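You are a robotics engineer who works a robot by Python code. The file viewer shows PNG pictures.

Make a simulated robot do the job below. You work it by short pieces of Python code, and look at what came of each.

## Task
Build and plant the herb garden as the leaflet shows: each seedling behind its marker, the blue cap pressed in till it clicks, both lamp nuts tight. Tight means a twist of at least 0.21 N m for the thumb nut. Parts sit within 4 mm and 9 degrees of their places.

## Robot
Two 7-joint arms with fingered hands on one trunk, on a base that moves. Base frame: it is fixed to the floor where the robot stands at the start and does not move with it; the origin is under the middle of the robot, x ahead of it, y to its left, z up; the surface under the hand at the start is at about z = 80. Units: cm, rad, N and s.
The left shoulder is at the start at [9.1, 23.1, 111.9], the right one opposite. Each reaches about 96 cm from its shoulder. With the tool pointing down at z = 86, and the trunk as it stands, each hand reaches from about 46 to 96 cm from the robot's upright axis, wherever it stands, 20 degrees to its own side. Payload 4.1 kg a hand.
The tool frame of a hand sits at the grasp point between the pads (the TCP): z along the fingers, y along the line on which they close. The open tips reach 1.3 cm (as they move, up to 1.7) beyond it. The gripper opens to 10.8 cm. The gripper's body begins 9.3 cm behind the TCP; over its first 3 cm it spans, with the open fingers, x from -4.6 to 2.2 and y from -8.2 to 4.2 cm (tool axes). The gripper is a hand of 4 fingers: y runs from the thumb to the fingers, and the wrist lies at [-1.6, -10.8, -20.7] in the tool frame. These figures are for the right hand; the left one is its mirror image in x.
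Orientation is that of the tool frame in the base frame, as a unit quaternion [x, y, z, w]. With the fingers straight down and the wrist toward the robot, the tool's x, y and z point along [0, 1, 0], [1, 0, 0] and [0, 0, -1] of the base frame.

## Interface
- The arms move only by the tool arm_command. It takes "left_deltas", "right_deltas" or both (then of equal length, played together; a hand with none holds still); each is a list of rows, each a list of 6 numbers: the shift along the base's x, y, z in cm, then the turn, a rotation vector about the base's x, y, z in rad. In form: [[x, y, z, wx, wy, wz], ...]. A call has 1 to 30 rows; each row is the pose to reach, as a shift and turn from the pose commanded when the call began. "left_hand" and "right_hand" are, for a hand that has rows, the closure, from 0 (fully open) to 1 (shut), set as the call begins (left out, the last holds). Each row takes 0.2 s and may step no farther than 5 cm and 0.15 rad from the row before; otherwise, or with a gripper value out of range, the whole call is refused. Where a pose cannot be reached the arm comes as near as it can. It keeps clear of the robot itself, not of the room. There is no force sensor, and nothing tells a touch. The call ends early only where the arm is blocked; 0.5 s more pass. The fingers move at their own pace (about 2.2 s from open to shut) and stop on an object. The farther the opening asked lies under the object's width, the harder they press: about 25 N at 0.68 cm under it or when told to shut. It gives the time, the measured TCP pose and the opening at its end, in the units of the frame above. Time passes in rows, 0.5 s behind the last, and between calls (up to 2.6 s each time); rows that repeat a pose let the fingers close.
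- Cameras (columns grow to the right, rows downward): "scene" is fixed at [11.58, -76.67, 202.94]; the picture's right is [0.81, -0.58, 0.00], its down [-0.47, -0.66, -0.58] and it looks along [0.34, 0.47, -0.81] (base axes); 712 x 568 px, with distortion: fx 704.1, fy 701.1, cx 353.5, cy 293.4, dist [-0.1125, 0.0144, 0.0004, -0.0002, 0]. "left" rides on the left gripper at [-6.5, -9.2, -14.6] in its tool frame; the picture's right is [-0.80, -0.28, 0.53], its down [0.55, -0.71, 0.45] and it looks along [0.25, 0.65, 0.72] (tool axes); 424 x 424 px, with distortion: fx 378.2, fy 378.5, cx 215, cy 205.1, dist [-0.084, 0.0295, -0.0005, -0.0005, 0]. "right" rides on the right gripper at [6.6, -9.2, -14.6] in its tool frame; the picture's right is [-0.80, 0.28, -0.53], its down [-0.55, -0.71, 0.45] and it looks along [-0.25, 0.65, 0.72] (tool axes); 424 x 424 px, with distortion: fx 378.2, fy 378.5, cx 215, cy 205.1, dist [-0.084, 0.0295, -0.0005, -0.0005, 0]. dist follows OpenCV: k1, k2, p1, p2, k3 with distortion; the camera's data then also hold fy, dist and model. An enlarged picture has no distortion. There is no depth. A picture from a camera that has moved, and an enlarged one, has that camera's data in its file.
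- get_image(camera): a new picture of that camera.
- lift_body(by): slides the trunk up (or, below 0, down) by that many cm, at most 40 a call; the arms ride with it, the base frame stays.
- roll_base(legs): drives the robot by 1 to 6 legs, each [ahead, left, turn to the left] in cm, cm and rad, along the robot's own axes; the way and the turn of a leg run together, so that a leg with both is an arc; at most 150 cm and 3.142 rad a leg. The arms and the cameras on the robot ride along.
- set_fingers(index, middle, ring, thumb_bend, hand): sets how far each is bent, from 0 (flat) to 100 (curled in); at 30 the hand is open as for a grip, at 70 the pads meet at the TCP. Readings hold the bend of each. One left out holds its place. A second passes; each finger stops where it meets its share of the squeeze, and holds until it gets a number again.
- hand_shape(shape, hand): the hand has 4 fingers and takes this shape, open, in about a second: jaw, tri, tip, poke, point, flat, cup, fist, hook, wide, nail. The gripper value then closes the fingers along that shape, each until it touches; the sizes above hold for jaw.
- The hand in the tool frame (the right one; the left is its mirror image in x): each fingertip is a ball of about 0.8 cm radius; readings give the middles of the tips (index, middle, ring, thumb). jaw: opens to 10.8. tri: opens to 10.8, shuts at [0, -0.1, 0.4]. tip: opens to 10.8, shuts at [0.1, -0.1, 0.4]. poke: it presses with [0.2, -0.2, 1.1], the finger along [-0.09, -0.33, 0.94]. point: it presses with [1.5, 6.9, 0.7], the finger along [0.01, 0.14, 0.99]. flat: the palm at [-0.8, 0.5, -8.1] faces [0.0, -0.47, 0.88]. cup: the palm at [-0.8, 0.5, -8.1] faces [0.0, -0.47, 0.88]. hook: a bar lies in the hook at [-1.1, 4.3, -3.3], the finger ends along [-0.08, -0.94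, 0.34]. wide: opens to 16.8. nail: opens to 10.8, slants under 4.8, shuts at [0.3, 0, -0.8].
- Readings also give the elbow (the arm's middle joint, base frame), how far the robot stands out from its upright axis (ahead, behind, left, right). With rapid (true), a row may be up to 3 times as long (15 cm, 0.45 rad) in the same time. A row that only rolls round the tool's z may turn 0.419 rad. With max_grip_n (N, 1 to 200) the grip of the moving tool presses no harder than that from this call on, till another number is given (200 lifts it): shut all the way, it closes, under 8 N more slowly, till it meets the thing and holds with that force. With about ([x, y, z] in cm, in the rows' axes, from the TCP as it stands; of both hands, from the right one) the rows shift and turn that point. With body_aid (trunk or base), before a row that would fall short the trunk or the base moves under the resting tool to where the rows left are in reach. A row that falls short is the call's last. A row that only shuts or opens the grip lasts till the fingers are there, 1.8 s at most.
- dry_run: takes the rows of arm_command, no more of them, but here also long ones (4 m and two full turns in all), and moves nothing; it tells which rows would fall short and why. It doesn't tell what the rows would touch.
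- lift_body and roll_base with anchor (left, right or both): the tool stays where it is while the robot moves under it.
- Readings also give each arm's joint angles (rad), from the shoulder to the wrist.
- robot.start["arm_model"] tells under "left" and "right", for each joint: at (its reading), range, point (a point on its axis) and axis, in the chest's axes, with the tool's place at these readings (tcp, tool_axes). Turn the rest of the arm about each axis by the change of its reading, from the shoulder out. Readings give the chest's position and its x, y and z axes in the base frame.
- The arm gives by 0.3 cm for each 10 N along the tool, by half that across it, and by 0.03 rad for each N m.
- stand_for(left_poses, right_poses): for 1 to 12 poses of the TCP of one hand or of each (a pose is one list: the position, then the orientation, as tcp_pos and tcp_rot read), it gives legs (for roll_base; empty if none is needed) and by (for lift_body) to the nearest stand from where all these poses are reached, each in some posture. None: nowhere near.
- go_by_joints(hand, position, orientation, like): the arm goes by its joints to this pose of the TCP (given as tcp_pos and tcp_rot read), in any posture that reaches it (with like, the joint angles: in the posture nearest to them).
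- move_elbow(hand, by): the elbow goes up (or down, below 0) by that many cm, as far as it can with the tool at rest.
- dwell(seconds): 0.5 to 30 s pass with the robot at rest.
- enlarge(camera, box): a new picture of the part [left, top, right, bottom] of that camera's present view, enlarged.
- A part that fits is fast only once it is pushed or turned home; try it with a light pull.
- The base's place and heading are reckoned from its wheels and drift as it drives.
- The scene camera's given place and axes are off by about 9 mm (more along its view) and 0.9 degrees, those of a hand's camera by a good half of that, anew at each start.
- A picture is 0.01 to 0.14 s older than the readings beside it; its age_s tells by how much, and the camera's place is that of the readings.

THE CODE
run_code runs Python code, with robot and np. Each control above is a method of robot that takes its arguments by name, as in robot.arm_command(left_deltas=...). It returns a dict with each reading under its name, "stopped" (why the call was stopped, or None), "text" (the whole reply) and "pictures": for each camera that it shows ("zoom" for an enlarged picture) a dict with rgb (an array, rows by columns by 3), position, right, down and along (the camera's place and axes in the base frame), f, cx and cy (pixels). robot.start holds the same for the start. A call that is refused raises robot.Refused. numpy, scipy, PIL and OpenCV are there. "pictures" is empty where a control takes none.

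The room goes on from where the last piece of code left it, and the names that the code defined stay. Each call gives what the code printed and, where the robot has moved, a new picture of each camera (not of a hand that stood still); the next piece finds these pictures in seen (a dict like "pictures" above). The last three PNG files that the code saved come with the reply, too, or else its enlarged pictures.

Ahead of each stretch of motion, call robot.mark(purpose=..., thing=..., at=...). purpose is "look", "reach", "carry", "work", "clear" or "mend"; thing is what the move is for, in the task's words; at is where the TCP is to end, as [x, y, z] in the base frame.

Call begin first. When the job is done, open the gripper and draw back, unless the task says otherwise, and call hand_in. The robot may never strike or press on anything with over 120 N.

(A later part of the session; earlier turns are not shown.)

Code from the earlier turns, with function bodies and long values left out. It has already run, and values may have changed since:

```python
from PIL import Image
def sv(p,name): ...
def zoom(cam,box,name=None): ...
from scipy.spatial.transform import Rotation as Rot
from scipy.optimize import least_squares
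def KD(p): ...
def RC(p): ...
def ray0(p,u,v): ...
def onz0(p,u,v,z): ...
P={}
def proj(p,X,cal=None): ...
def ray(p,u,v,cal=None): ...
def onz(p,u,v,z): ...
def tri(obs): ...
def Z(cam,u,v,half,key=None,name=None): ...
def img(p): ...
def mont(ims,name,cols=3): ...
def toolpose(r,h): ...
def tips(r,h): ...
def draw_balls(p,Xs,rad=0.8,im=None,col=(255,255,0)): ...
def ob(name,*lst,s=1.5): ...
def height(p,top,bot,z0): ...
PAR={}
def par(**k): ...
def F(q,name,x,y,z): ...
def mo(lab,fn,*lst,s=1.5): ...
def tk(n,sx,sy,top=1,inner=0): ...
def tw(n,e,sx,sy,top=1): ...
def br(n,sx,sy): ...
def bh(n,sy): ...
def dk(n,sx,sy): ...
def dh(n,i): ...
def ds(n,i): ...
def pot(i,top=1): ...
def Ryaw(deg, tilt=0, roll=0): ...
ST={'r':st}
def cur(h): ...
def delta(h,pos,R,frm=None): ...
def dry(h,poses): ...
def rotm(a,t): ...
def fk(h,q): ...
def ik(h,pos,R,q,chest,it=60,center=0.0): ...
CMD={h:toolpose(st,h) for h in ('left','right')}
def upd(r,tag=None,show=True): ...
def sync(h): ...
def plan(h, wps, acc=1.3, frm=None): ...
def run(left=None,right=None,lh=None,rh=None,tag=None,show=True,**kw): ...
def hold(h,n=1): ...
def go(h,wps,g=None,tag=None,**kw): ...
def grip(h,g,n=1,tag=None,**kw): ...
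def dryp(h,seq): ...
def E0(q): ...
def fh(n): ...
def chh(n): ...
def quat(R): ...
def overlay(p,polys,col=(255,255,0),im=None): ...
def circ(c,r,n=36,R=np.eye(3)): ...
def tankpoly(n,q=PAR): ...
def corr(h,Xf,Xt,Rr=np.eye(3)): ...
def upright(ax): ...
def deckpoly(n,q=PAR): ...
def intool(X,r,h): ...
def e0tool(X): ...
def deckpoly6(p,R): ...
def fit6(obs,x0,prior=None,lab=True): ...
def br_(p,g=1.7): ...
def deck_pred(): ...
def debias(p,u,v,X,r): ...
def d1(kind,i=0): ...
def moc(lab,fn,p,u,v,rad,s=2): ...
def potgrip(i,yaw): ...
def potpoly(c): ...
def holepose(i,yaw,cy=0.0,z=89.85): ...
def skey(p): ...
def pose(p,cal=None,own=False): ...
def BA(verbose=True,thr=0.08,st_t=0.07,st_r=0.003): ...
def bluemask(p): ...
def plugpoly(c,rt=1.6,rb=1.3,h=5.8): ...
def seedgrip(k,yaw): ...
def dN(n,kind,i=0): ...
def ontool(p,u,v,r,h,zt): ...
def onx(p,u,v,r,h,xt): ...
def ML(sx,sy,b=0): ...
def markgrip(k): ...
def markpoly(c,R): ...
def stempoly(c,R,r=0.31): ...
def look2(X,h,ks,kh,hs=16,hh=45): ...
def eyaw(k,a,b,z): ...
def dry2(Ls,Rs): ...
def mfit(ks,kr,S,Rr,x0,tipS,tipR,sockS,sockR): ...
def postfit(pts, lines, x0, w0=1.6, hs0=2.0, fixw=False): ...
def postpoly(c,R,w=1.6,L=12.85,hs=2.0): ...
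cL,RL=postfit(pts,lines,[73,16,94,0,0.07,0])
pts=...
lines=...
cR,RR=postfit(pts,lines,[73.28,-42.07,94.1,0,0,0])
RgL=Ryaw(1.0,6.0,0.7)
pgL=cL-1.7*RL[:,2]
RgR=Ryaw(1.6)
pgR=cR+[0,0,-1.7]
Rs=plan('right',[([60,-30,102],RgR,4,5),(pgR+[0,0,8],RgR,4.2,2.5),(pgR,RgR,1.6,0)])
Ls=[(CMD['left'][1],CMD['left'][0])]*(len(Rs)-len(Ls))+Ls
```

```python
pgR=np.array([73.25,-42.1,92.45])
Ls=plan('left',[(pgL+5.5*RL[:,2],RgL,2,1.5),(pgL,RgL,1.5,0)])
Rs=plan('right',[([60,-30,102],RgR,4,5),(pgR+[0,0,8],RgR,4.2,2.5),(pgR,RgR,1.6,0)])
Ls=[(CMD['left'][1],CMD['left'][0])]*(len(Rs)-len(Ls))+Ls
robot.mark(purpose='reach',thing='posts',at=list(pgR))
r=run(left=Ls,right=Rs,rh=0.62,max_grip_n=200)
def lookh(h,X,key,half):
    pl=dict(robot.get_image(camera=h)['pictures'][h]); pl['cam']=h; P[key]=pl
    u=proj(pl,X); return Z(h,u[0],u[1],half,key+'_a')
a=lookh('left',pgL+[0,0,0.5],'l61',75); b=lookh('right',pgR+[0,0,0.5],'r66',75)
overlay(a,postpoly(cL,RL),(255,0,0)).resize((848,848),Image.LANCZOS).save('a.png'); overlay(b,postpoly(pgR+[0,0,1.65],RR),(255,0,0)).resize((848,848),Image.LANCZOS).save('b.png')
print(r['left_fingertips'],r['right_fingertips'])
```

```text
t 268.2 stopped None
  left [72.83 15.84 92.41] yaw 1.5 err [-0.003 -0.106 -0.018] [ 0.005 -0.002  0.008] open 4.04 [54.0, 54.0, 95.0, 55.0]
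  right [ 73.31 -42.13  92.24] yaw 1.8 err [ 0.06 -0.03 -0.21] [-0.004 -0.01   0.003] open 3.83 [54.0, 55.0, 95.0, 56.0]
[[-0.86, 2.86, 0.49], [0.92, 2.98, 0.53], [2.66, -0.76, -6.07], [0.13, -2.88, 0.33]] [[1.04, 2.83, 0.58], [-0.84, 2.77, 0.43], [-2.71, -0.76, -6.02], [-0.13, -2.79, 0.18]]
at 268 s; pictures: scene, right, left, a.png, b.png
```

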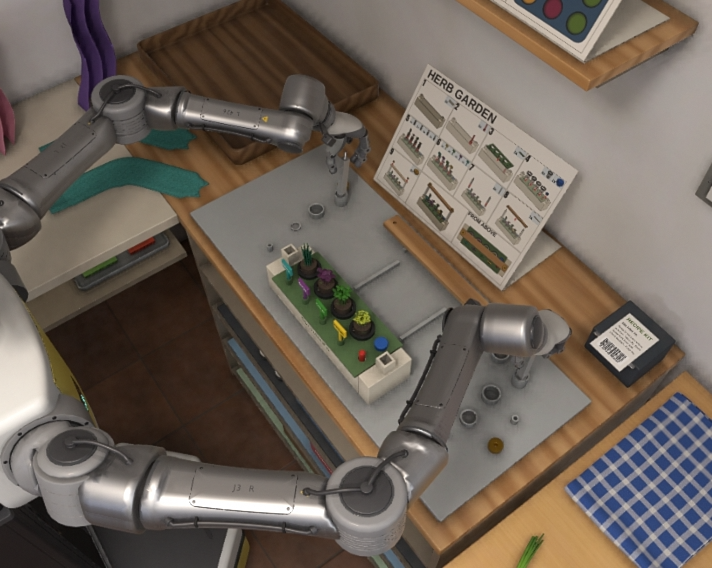

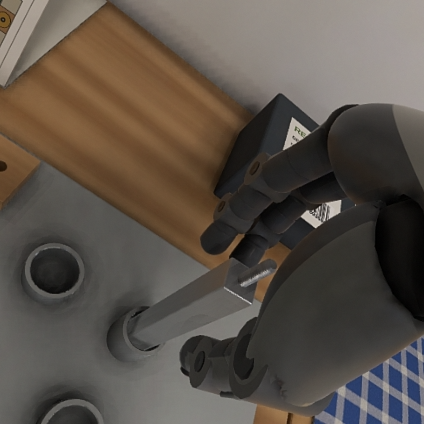

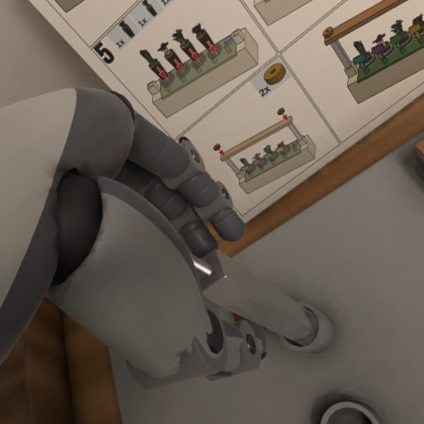

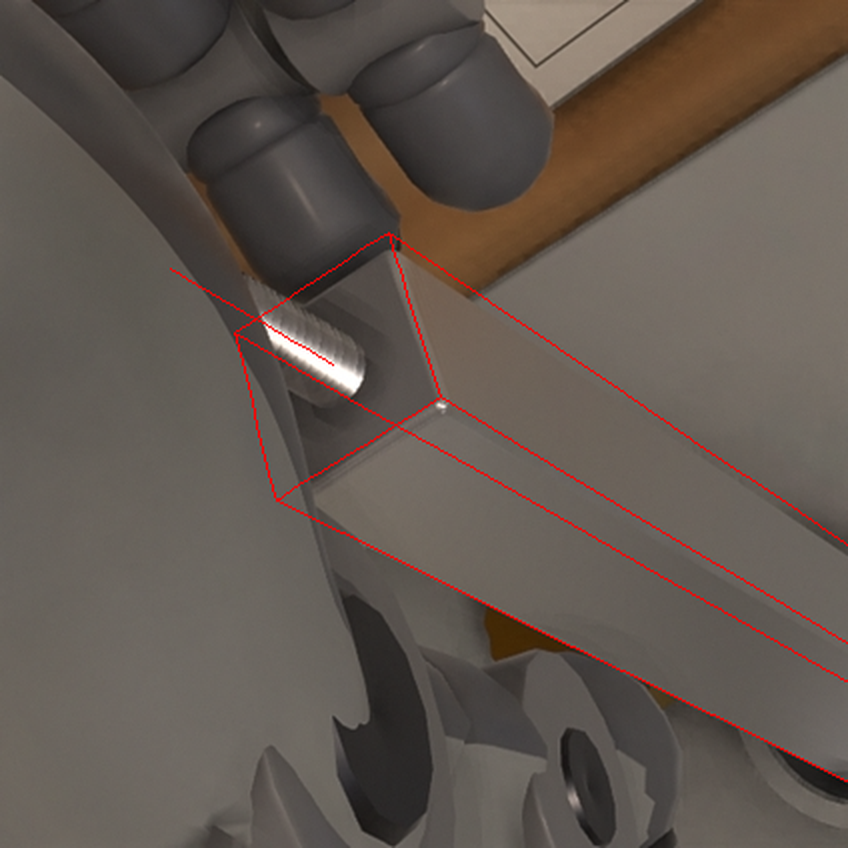

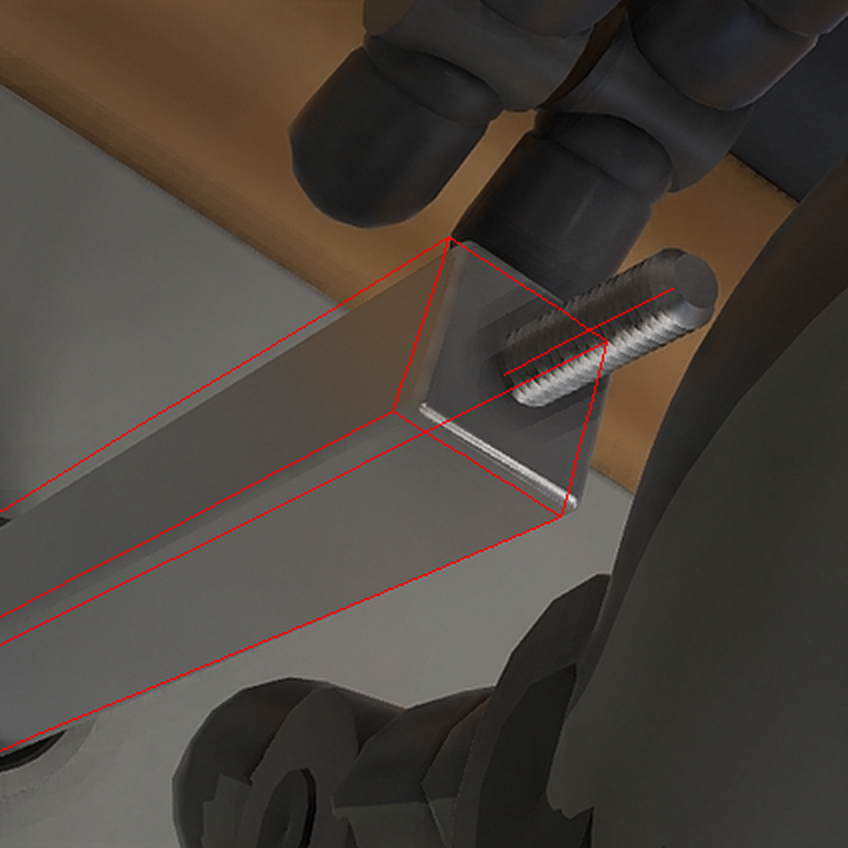

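```python
robot.mark(purpose='reach',thing='posts',at=list(pgR))
r=run(left=[(pgL+[-0.03,0.07,0],RgL)]*6,right=[(pgR+[-0.05,-0.05,0],RgR)]*6,lh=1.0,rh=1.0,max_grip_n=12)
a=lookh('left',pgL+[0,0,-2.5],'l62',85); b=lookh('right',pgR+[0,0,-2.5],'r67',85)
overlay(a,postpoly(cL,RL),(255,0,0)).resize((848,848),Image.LANCZOS).save('a.png'); overlay(b,postpoly(pgR+[0,0,1.65],RR),(255,0,0)).resize((848,848),Image.LANCZOS).save('b.png')
print(r['left_fingertips'],r['right_fingertips'])
```

```text
t 270.9 stopped None
  left [72.84 15.97 92.45] yaw 1.4 err [ 0.037 -0.046  0.022] [0.007 0.001 0.005] open 0.97 [67.0, 67.0, 100.0, 65.0]
  right [ 73.2  -42.14  92.28] yaw 1.8 err [ 0.    0.01 -0.17] [-0.004 -0.01   0.003] open 0.88 [66.0, 70.0, 100.0, 65.0]
[[-0.89, 1.18, 0.39], [1.0, 1.15, 0.48], [2.69, -0.55, -6.95], [0.07, -1.52, 0.31]] [[1.02, 1.08, 0.45], [-1.02, 0.97, 0.34], [-2.78, -0.57, -6.99], [0.0, -1.37, 0.3]]
at 271 s; pictures: scene, right, left, a.png, b.png
```

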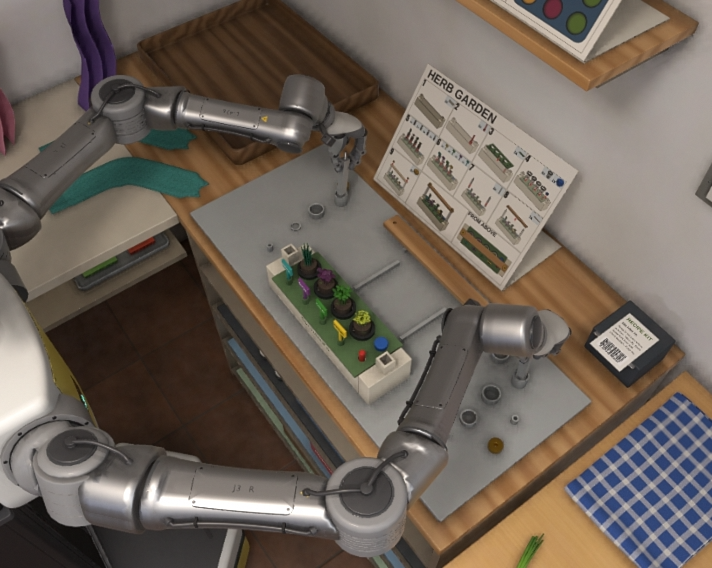

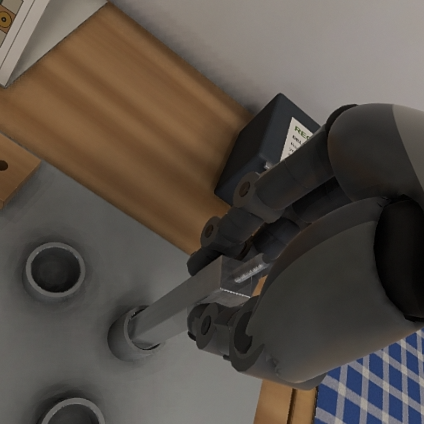

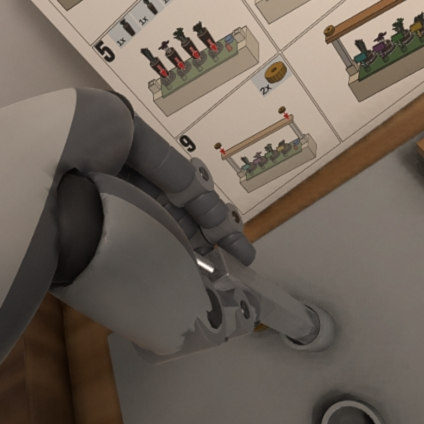

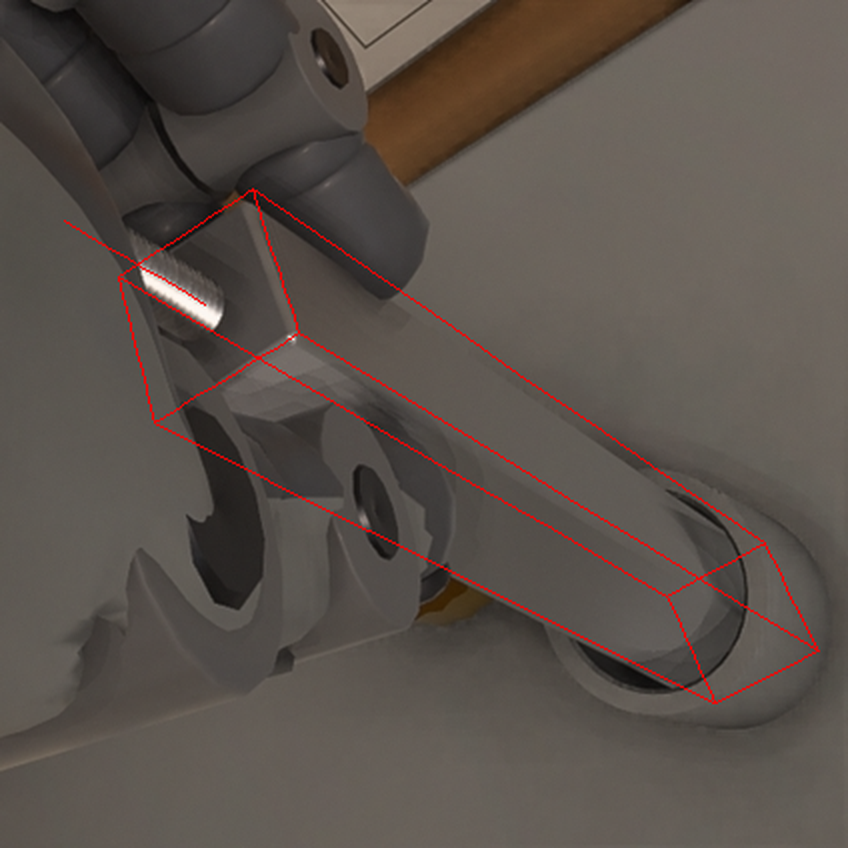

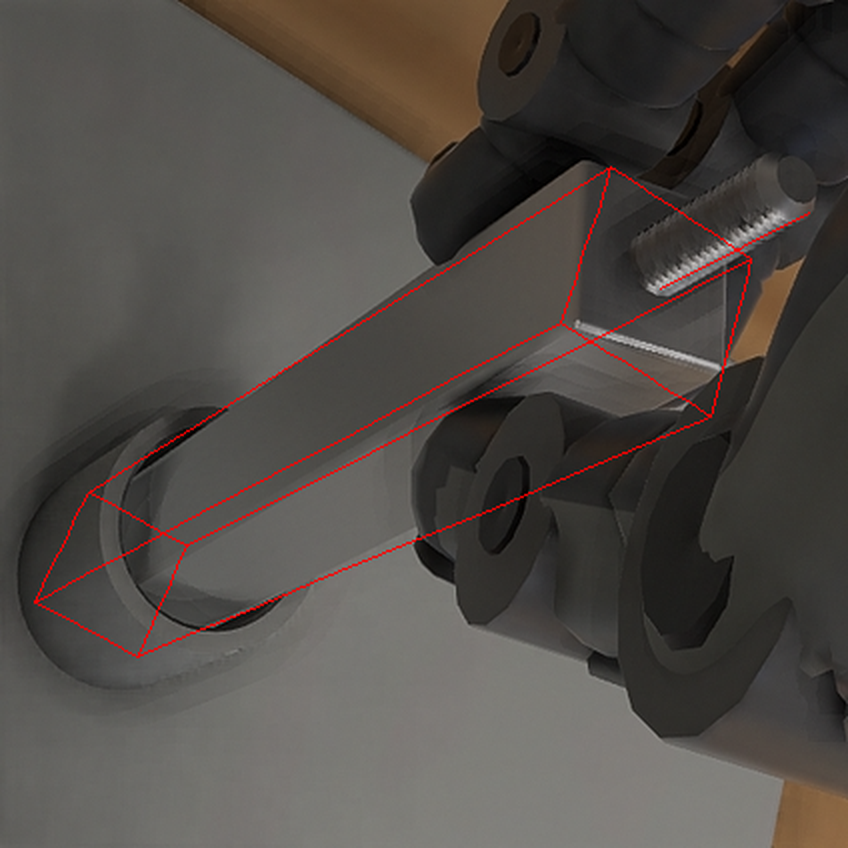

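```python
pl=CMD['left'][1]; pr=CMD['right'][1]
robot.mark(purpose='carry',thing='posts',at=[51.9,-27.7,99.5])
Ls=plan('left',[(pl+4.2*RL[:,2],None,1.2,0)]); Rs=plan('right',[(pr+[0,0,4.2],None,1.2,0)])
r=run(left=Ls,right=Rs,max_grip_n=12)
a=lookh('left',CMD['left'][1]+[0,0,-2.5],'l63',85); b=lookh('right',CMD['right'][1]+[0,0,-2.5],'r68',85)
img(a).resize((848,848),Image.LANCZOS).save('a.png'); img(b).resize((848,848),Image.LANCZOS).save('b.png')
ps=dict(robot.get_image(camera='scene')['pictures']['scene']); ps['cam']='scene'; P['s73']=ps
u=proj(ps,np.array([72.5,16,92.5])); a=Z('scene',u[0],u[1],32,'s73_a'); u=proj(ps,np.array([73.2,-42.1,90])); b=Z('scene',u[0],u[1],24,'s73_b'); mont([a,b],'c.png',2)
print(r['left_fingertips'],r['right_fingertips'])
```

```text
t 272.4 stopped None
  left [73.49 16.02 96.61] yaw 1.5 err [ 0.116 -0.055  0.022] [0.005 0.001 0.008] open 1.0 [67.0, 67.0, 100.0, 65.0]
  right [ 73.21 -42.16  96.56] yaw 1.8 err [ 0.01 -0.01 -0.09] [-0.001 -0.007  0.003] open 0.73 [66.0, 70.0, 100.0, 66.0]
[[-0.89, 1.18, 0.39], [1.0, 1.15, 0.48], [2.77, -0.37, -7.03], [0.07, -1.52, 0.31]] [[1.02, 1.08, 0.45], [-1.01, 0.78, 0.35], [-2.62, -0.35, -7.11], [-0.04, -1.31, 0.38]]
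at 272 s; pictures: scene, right, left, a.png, b.png, c.png
```

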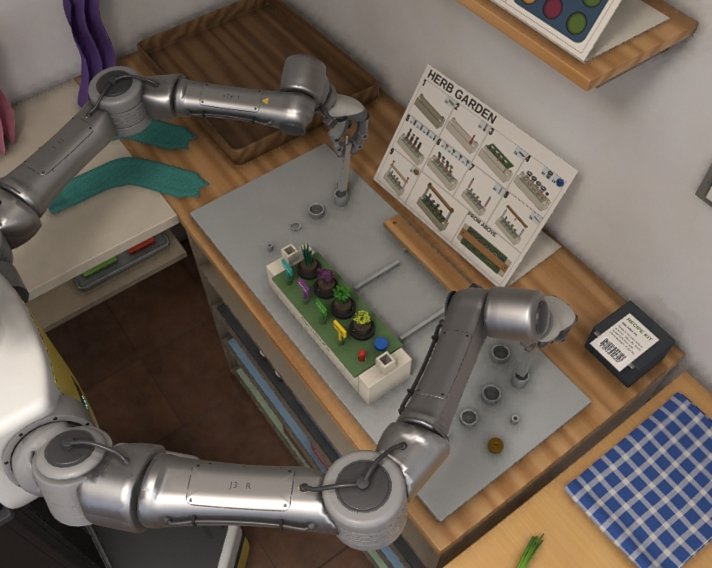

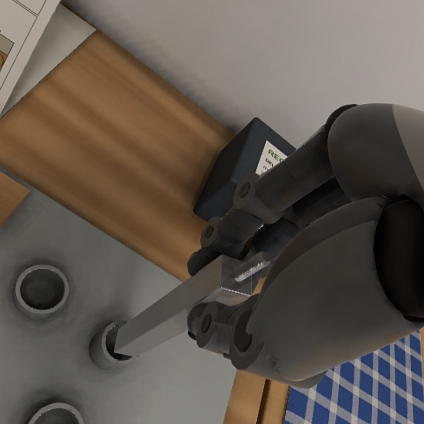

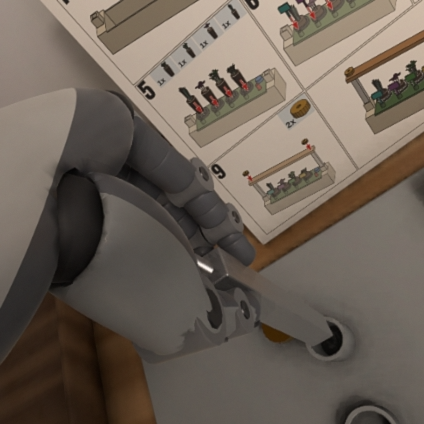

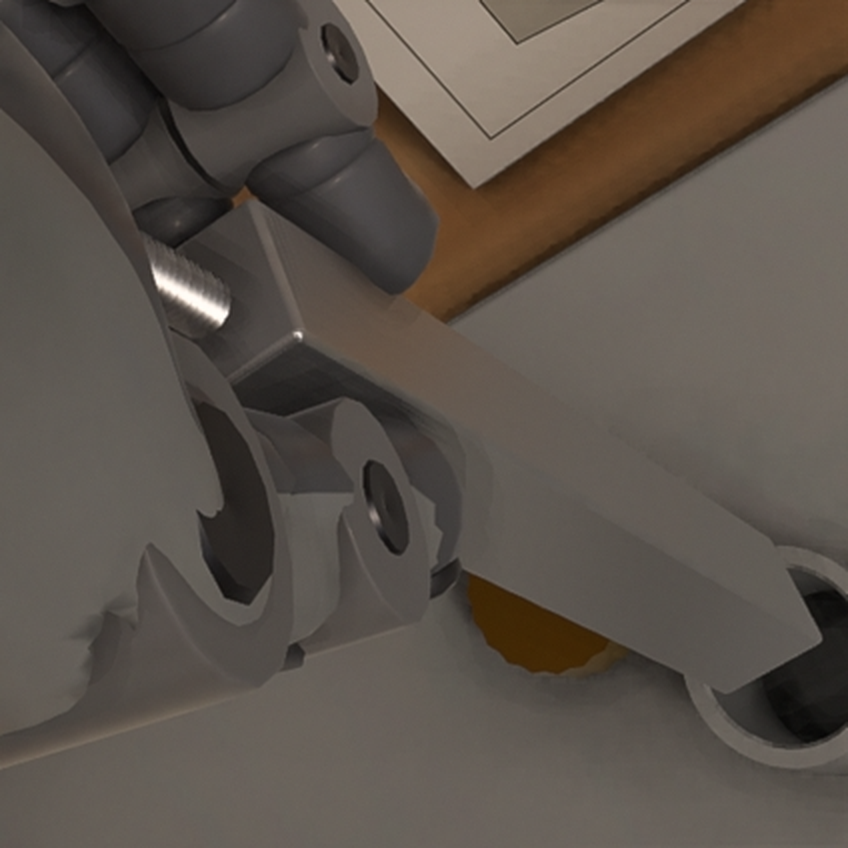

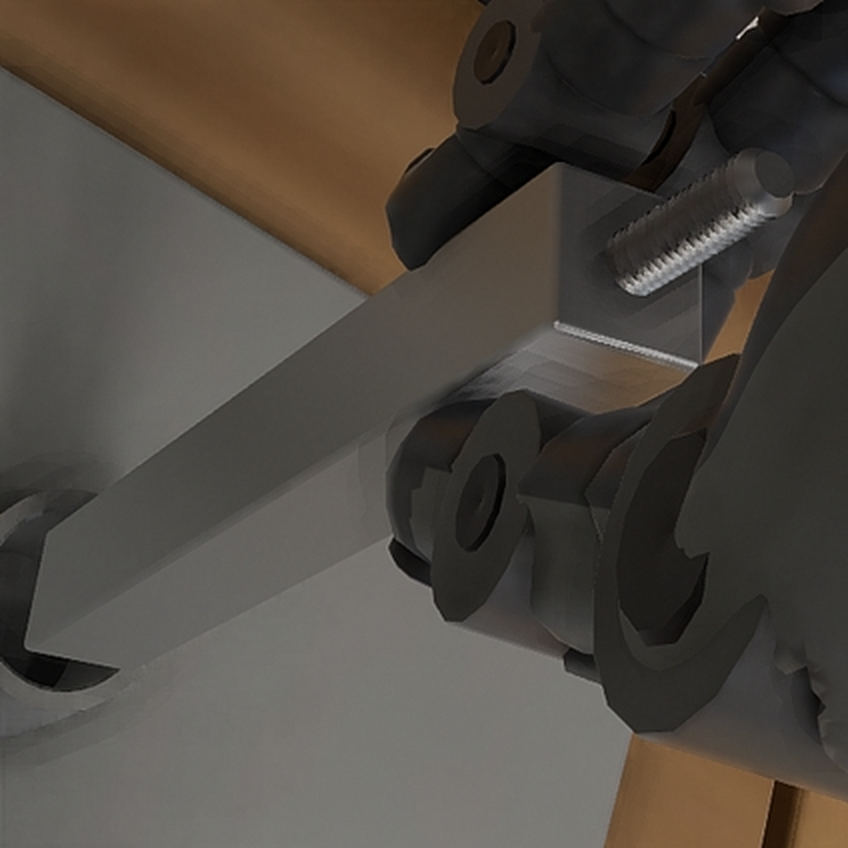

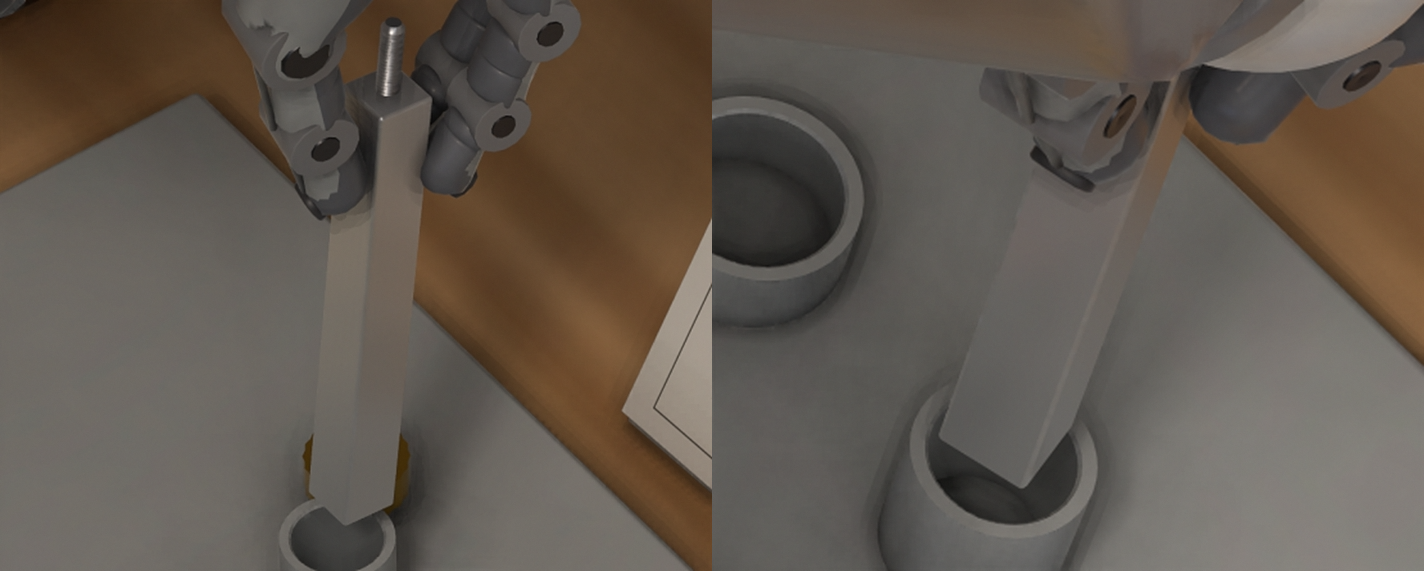

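```python
def postfit(pts,lines,x0,w0=1.58,hs0=2.02,L0=12.85,fix=False):
    def res(x):
        R=Rot.from_rotvec(x[3:6]).as_matrix(); w,hs,Ln=x[6:9]; r=[]
        for k,u,v,L in pts:
            X=x[:3]+R@np.array([L[0]*w/2,L[1]*w/2,{'s':hs,'b':-Ln,0:0}[L[2]]]); Rc,C=pose(P[k]); sc=P[k]['f']/((X-C)@Rc[:,2])
            r+=list((proj(P[k],X)-(u,v))/sc/0.04)
        for k,u,v,L in lines:
            X=x[:3]+R@np.array([L[0]*(w/2-0.01),L[1]*(w/2-0.01),0]); C,d=ray(P[k],u,v); n=np.cross(d,R[:,2]); n/=np.linalg.norm(n)
            r.append((X-C)@n/0.03)
        r+=[(w-w0)/(0.003 if fix else 0.1),(hs-hs0)/(0.02 if fix else 0.3),(Ln-L0)/(0.03 if fix else 0.4)]
        return np.array(r)
    s=least_squares(res,np.r_[x0,w0,hs0,L0],loss='soft_l1',f_scale=2); sd=np.sqrt(np.diag(np.linalg.inv(s.jac.T@s.jac)))
    R=Rot.from_rotvec(s.x[3:6]).as_matrix(); bot=s.x[:3]-s.x[8]*R[:,2]
    print('pos',s.x[:3],'bot',bot,'axis deg',np.degrees(R[:2,2]),'yaw',np.degrees(np.arctan2(R[1,0]-R[0,1],R[0,0]+R[1,1])).round(1),'w,hs,L',s.x[6:],'sd',sd[:3],np.degrees(sd[3:6]),'res',(s.fun*0.04).round(2))
    return s.x[:3],R,bot
H=lambda k,u,v,L:(k,u/2,v/2,L)
pts=[H('l63_a',299,338,(-1,-1,0)),H('l63_a',254,197,(1,-1,0)),H('l63_a',824,638,(-1,-1,'b')),H('l63_a',776,544,(1,-1,'b')),H('l63_a',726,697,(-1,1,'b')),
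('s73_a',393,22,(0,0,'s')),('s73_a',380,120,(-1,-1,0)),('s73_a',432,97,(1,-1,0)),('s73_a',346,527,(-1,-1,'b')),('s73_a',309,490,(-1,1,'b')),('s73_a',395,506,(1,-1,'b'))]
cL,RL,bL=postfit(pts,[],[73.6,16,98.3,0,0.12,0])
pts=[H('r68_a',771,173,(0,0,'s')),H('r68_a',559,160,(1,1,0)),H('r68_a',554,325,(-1,1,0)),H('r68_a',700,368,(-1,-1,0)),H('r68_a',47,531,(1,1,'b')),H('r68_a',22,650,(-1,1,'b')),H('r68_a',120,670,(-1,-1,'b')),
('s73_b',314,490,(-1,-1,'b')),('s73_b',226,437,(-1,1,'b')),('s73_b',358,428,(1,-1,'b'))]
cR,RR,bR=postfit(pts,[('s73_b',456,82,(-1,-1)),('s73_b',311,195,(-1,1))],[73.3,-42.1,98.3,0,0,0.2])
TW=[np.mean([tw('t1',s,a,b)(PAR) for a in (-1,1) for b in (-1,1)],axis=0) for s in (1,-1)]; print(TW)
u=proj(ps,TW[0]); a=Z('scene',u[0],u[1],11,'s73_c'); u=proj(ps,TW[1]); b=Z('scene',u[0],u[1],11,'s73_d'); mont([a,b],'c.png',2)
```

```text
pos [73.549 16.036 98.35 ] bot [71.913 15.717 85.599] axis deg [7.288 1.423] yaw 1.3 w,hs,L [ 1.559  2.027 12.86 ] sd [0.053 0.067 0.099] [0.338 0.313 0.946] res [ 0.   -0.02 -0.01 -0.01  0.03  0.01 -0.03 -0.13  0.01 -0.09 -0.   -0.   -0.02 -0.02  0.    0.04 -0.07 -0.01 -0.04  0.04 -0.06 -0.01 -0.01  0.    0.  ]
pos [ 73.218 -41.758  98.276] bot [ 72.936 -42.101  85.309] axis deg [1.244 1.513] yaw 17.1 w,hs,L [ 1.52   1.989 12.974] sd [0.035 0.025 0.058] [0.169 0.234 0.985] res [ 0.01  0.01 -0.   -0.   -0.02 -0.02  0.01  0.01  0.03 -0.02  0.05 -0.06  0.19 -0.05 -0.14  0.04 -0.06  0.08 -0.08 -0.01  0.02 -0.02 -0.02 -0.    0.01]
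[array([50.994,  3.457, 91.246]), array([ 51.861, -27.719,  91.246])]
at 272 s; pictures: c.png
```

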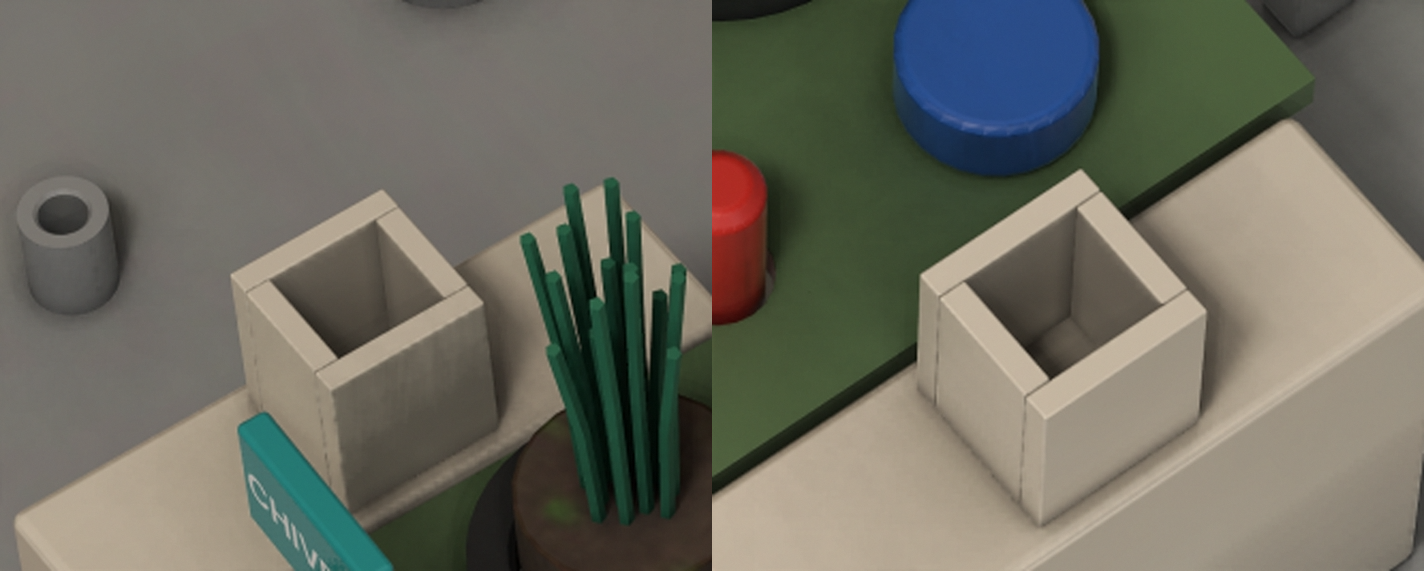

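```python
Rt=Rot.from_euler('z',1.6,degrees=True).as_matrix()
pL,QL=corr('left',bL,TW[0]+[0,0,0.55],Rt@RL.T); pR,QR=corr('right',bR,TW[1]+[0,0,0.55],Rt@RR.T); print(pL,pR)
Ls=plan('left',[(CMD['left'][1]+[-2,-1,5],None,2.5,3),(pL+[3,2,2.2],QL,3.5,2.5),(pL+[0,0,1.0],QL,2,0.7),(pL,QL,1,0)],acc=1.0)
Rs=plan('right',[(CMD['right'][1]+[-2,1,5],None,2.5,3),(pR+[3,-2,2.2],QR,3.5,2.5),(pR+[0,0,1.0],QR,2,0.7),(pR,QR,1,0)],acc=1.0)
def lookT(tag):
    ps=dict(robot.get_image(camera='scene')['pictures']['scene']); ps['cam']='scene'; P['s'+tag]=ps
    out=[]
    for i,h in enumerate(('left','right')):
        u=proj(ps,TW[i]+[0,0,0.4]); a=Z('scene',u[0],u[1],11,'s'+tag+h[0]); b=lookh(h,TW[i]+[0,0,0.4],h[0]+tag,32)
        mont([img(a),img(b).resize((571,571),Image.LANCZOS)],'ab'[i]+'.png',2)
if dry2(Ls,Rs):
    robot.mark(purpose='carry',thing='posts',at=list(pR))
    r=run(left=Ls,right=Rs,max_grip_n=12); print(r['left_fingertips'],r['right_fingertips'])
    lookT('74')
```

```text
[ 51.044   3.54  102.887] [ 51.785 -28.059 103.134]
every row is in reach
t 275.3 stopped None
  left [ 51.02   3.56 102.88] yaw 1.7 err [-0.024  0.02  -0.007] [-0.003  0.004  0.006] open 0.93 [67.0, 67.0, 100.0, 65.0]
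  right [ 51.7  -28.01 103.13] yaw -13.7 err [-0.085  0.049 -0.004] [ 0.001 -0.004  0.004] open 0.66 [66.0, 70.0, 100.0, 65.0]
[[-1.06, 1.1, 0.36], [1.0, 1.15, 0.48], [2.77, -0.37, -7.03], [0.07, -1.52, 0.31]] [[1.02, 1.08, 0.45], [-0.98, 0.76, 0.42], [-2.62, -0.35, -7.11], [0.02, -1.4, 0.3]]
at 275 s; pictures: scene, right, left, a.png, b.png
```

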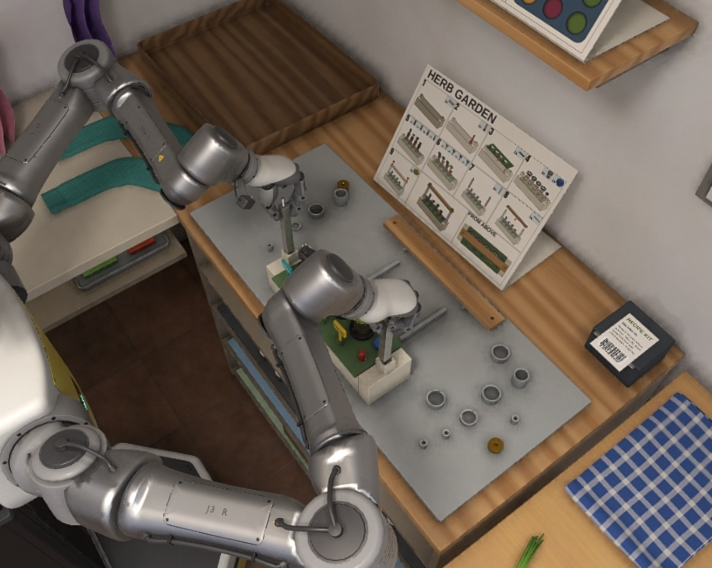

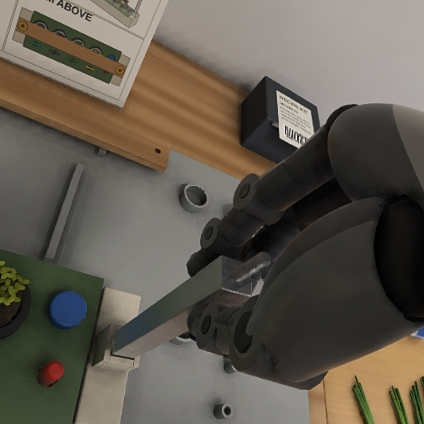

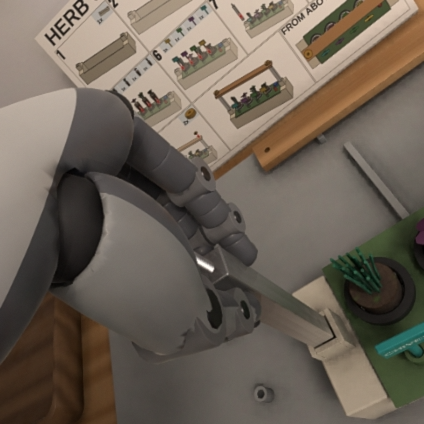

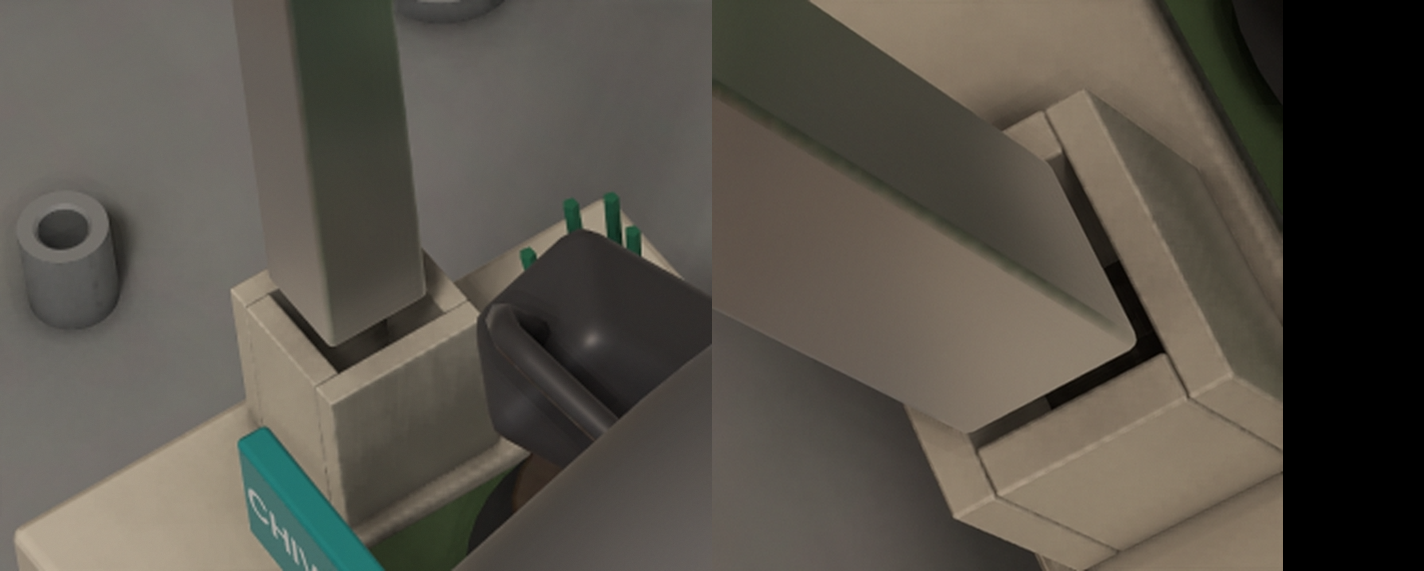

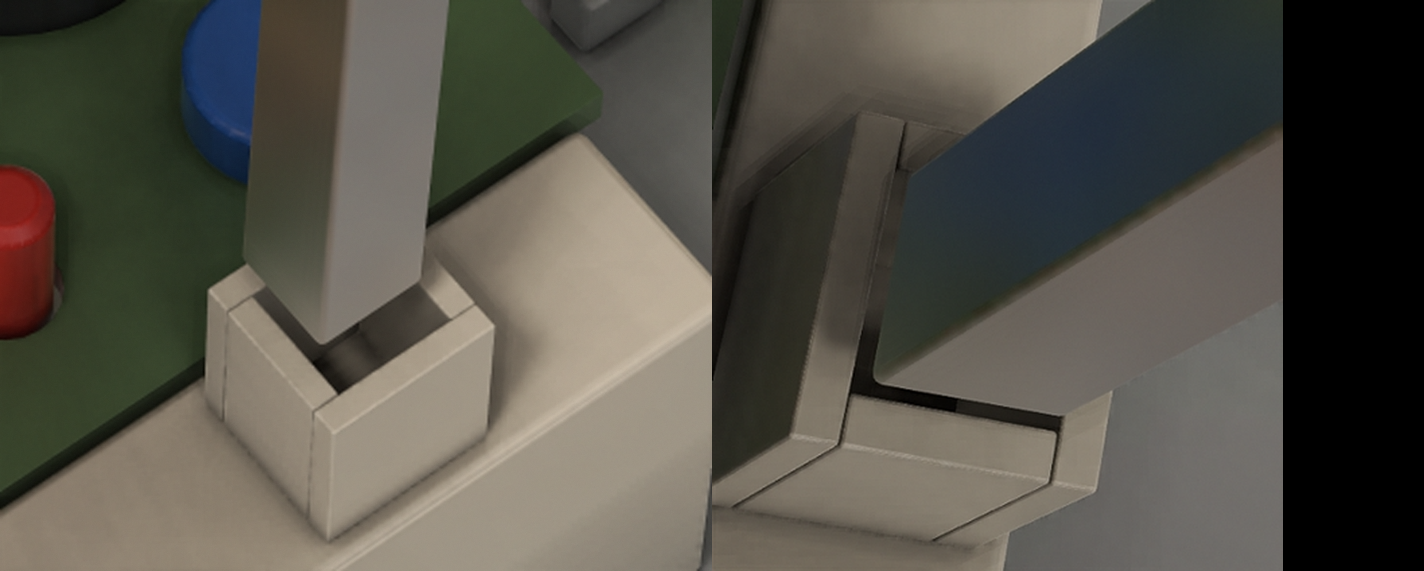

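```python
def sqfit(obs,x0,w0,sw=0.2,lab=''):
    def res(x):
        R=Rot.from_euler('z',x[3]).as_matrix(); r=[]
        for k,u,v,L in obs:
            w=x[4] if len(L)==2 else L[2]
            X=x[:3]+R@np.array([L[0]*w/2,L[1]*w/2,0]); Rc,C=pose(P[k]); sc=P[k]['f']/((X-C)@Rc[:,2])
            r+=list((proj(P[k],X)-(u,v))/sc/0.03)
        return np.array(r+[(x[4]-w0)/sw])
    s=least_squares(res,np.r_[x0,0.03,w0]); print(lab,s.x[:3],'yaw',np.degrees(s.x[3]).round(1),'w',s.x[4].round(3),'res',(s.fun[:-1]*0.03).round(2))
    return s.x[:3],np.degrees(s.x[3])
K=424/571
def Hh(k,u,v,L): return (k,(u-712)*K,v*K,L)
FL,FR,BR,BL=(-1,1),(-1,-1),(1,-1),(1,1)
bl,yl=sqfit([('s74l',268,279,FL),('s74l',330,350,FR),('s74l',425,296,BR),Hh('l74_a',1048,161,BR),Hh('l74_a',1140,344,FR),Hh('l74_a',968,436,FL)],TW[0],1.6,lab='postL')
tl,ytl=sqfit([('s74l',270,294,FL),('s74l',339,372,FR),('s74l',445,312,BR),Hh('l74_a',1062,151,BR),Hh('l74_a',1166,353,FR),Hh('l74_a',978,450,FL)],TW[0],1.7,lab='towL')
br_,yr=sqfit([('s74r',243,260,FL),('s74r',321,348,FR),('s74r',422,279,BR),Hh('r74_a',912,173,BL),Hh('r74_a',873,382,FL),Hh('r74_a',1066,416,FR)],TW[1],1.6,lab='postR')
tr,ytr=sqfit([('s74r',253,296,FL),('s74r',337,395,FR),('s74r',451,318,BR),Hh('r74_a',897,167,BL),Hh('r74_a',852,394,FL),Hh('r74_a',1057,432,FR)],TW[1],1.7,lab='towR')
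print(tl-bl,ytl-yl,tr-br_,ytr-yr)
```

```text
postL [50.823  3.359 91.826] yaw 1.9 w 1.546 res [-0.01 -0.    0.    0.    0.    0.    0.    0.01  0.   -0.   -0.   -0.01]
towL [50.955  3.409 91.321] yaw 2.0 w 1.718 res [-0.03  0.01 -0.01  0.02 -0.02  0.02  0.   -0.01 -0.01 -0.04 -0.02 -0.01]
postR [ 51.642 -27.522  92.037] yaw 2.8 w 1.553 res [-0.04  0.01 -0.01  0.02 -0.03  0.02  0.   -0.02  0.01 -0.02  0.02 -0.04]
towR [ 51.823 -27.701  91.177] yaw 2.0 w 1.726 res [-0.04  0.01 -0.    0.01 -0.04  0.03 -0.   -0.01 -0.   -0.03  0.04 -0.04]
[ 0.132  0.05  -0.505] 0.16350181539988173 [ 0.181 -0.179 -0.86 ] -0.7526882884175352
at 275 s; pictures: none, as the robot has not moved
```

```python
pL,QL=corr('left',bl,tl+[0,0,0.15]); pR,QR=corr('right',br_,tr+[0,0,0.2],Rot.from_euler('z',-0.7,degrees=True).as_matrix())
robot.mark(purpose='carry',thing='posts',at=list(pR+[0,0,-3.2]))
r=run(left=plan('left',[(pL,QL,0.4,0)]),right=plan('right',[(pR,QR,0.4,0)]),max_grip_n=12)
lookT('75')
```

```text
t 276.3 stopped None
  left [ 51.22   3.48 102.58] yaw 1.7 err [ 0.044 -0.11   0.047] [-0.003  0.004  0.006] open 0.93 [67.0, 67.0, 100.0, 65.0]
  right [ 51.85 -28.14 102.33] yaw -14.6 err [-0.11   0.1   -0.144] [-0.002 -0.004  0.001] open 0.75 [66.0, 70.0, 100.0, 65.0]
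at 276 s; pictures: scene, right, a.png, b.png
```

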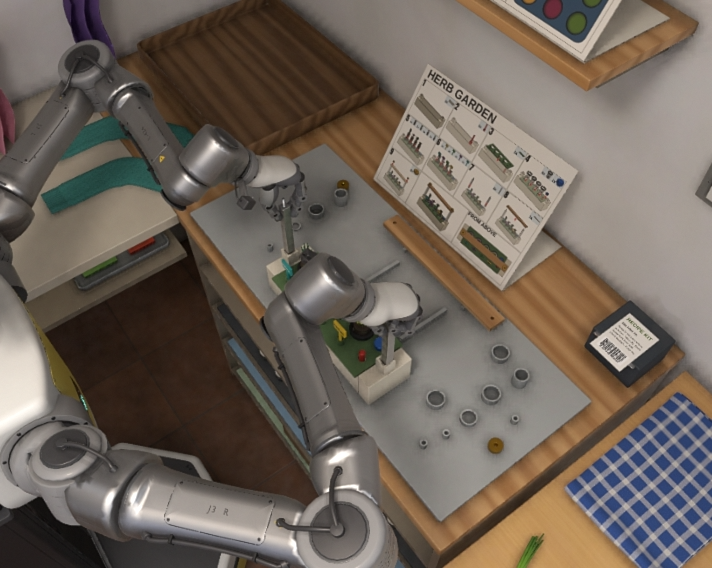

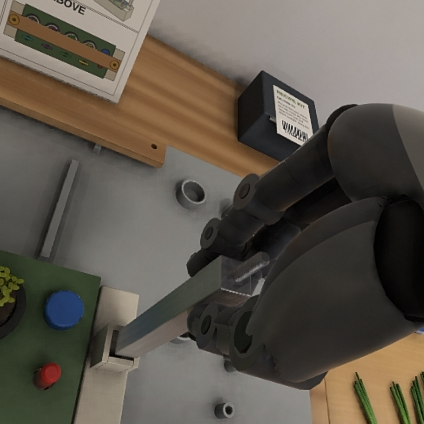

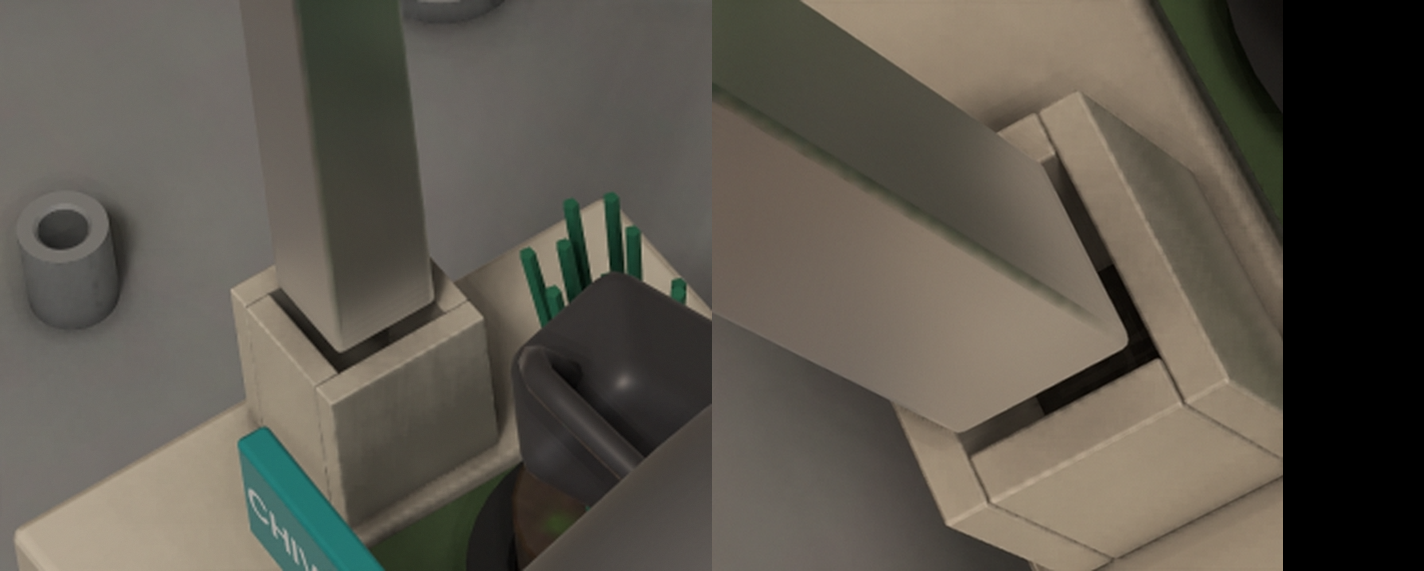

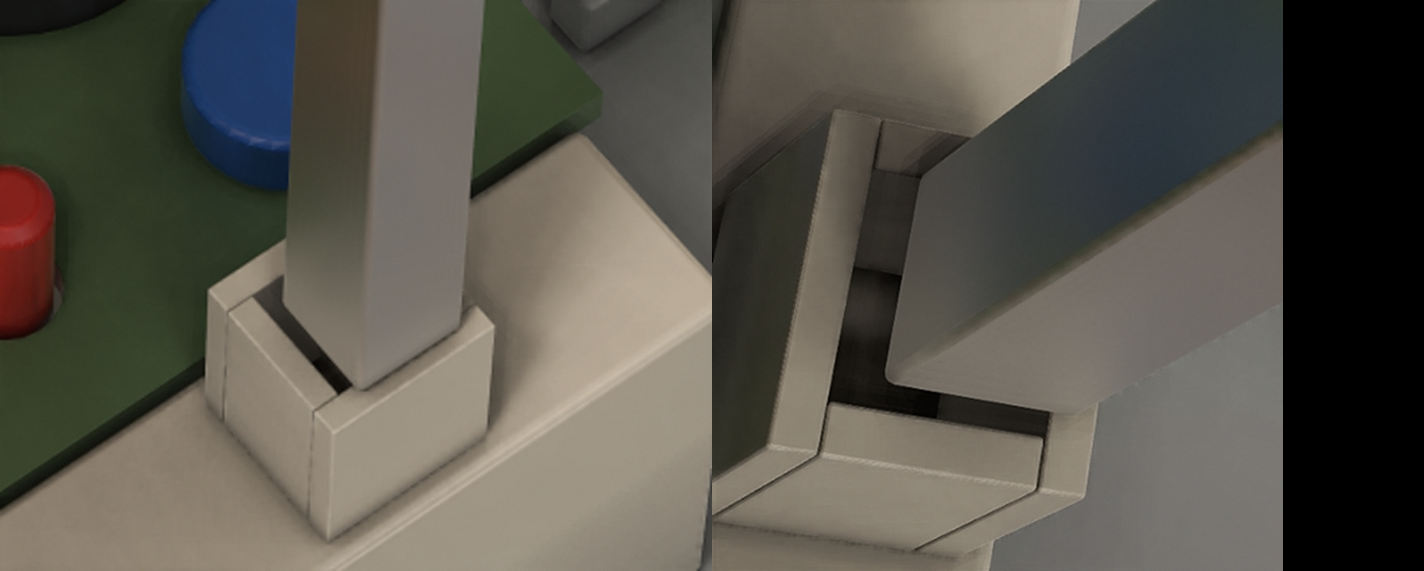

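```python
bl,yl=sqfit([('s75l',277,287,FL),('s75l',339,356,FR),('s75l',434,302,BR),Hh('l75_a',1041,163,BR),Hh('l75_a',1132,346,FR),Hh('l75_a',958,436,FL)],TW[0],1.6,lab='postL')
tl,ytl=sqfit([('s75l',270,294,FL),('s75l',339,372,FR),('s75l',445,312,BR),Hh('l75_a',1056,155,BR),Hh('l75_a',1159,359,FR),Hh('l75_a',970,456,FL)],TW[0],1.7,lab='towL')
br_,yr=sqfit([('s75r',282,304,FL),('s75r',361,393,FR),('s75r',461,325,BR),Hh('r75_a',921,177,BL),Hh('r75_a',884,381,FL),Hh('r75_a',1075,415,FR)],TW[1],1.6,lab='postR')
tr,ytr=sqfit([('s75r',253,296,FL),('s75r',337,395,FR),('s75r',451,318,BR),Hh('r75_a',874,168,BL),Hh('r75_a',828,402,FL),Hh('r75_a',1043,438,FR)],TW[1],1.7,lab='towR')
print(tl-bl,ytl-yl,tr-br_,ytr-yr)
print(intool(bl,ST['r'],'left'),intool(br_,ST['r'],'right'))
for k,u,v in (('r74_a',873,382),('r75_a',884,381),('l74_a',1140,344),('l75_a',1132,346)):
    C,d=ray(P[k],(u-712)*K,v*K); print(k,proj(P[k[:3].replace('r7','right7').replace('l7','left7')] if False else P[k[:-2]],C+25*d))
```

```text
postL [50.979  3.533 91.339] yaw 1.8 w 1.551 res [-0.05  0.01 -0.04  0.04 -0.04  0.04 -0.03 -0.03 -0.02 -0.05 -0.01 -0.05]
towL [50.955  3.496 91.188] yaw 1.9 w 1.719 res [-0.06  0.03 -0.05  0.05 -0.06  0.04 -0.02 -0.05 -0.02 -0.08 -0.04 -0.05]
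postR [ 51.986 -27.894  91.105] yaw 2.5 w 1.554 res [-0.03  0.03 -0.03  0.02 -0.04  0.02  0.   -0.04  0.01 -0.02  0.02 -0.05]
towR [ 51.886 -27.623  91.004] yaw 2.0 w 1.735 res [-0.05  0.01 -0.    0.01 -0.03  0.03 -0.01 -0.02  0.01 -0.03  0.03 -0.04]
[-0.024 -0.037 -0.151] 0.13203979362636376 [-0.1    0.271 -0.101] -0.4659294175940638
[-0.303 -0.452 11.23 ] [-0.006 -0.23  11.226]
r74_a [112.548 354.093]
r75_a [114.839 354.016]
l74_a [333.509 336.737]
l75_a [333.608 337.013]
at 276 s; pictures: none, as the robot has not moved
```

```python
pL=CMD['left'][1]+[-0.02,-0.02,-0.6]; pR=CMD['right'][1]+[-0.09,0.24,0.0]
robot.mark(purpose='work',thing='posts',at=list(pL))
r=run(left=plan('left',[(pL,None,0.3,0)]),right=plan('right',[(pR,None,0.3,0)]),max_grip_n=12); print(r['left_fingertips'],r['right_fingertips'])
lookT('76')
```

```text
t 277.4 stopped None
  left [ 51.25   3.52 102.09] yaw 1.7 err [ 0.094 -0.05   0.157] [-0.003  0.004  0.006] open 0.93 [67.0, 67.0, 100.0, 65.0]
  right [ 51.88 -28.03 102.47] yaw -14.6 err [ 0.01  -0.03  -0.004] [-0.002 -0.004  0.001] open 0.72 [66.0, 70.0, 100.0, 66.0]
[[-1.06, 1.1, 0.36], [1.0, 1.15, 0.48], [2.77, -0.37, -7.03], [0.07, -1.52, 0.31]] [[0.92, 1.13, 0.51], [-1.01, 0.92, 0.25], [-2.62, -0.35, -7.11], [0.02, -1.4, 0.3]]
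at 277 s; pictures: scene, left, a.png, b.png
```

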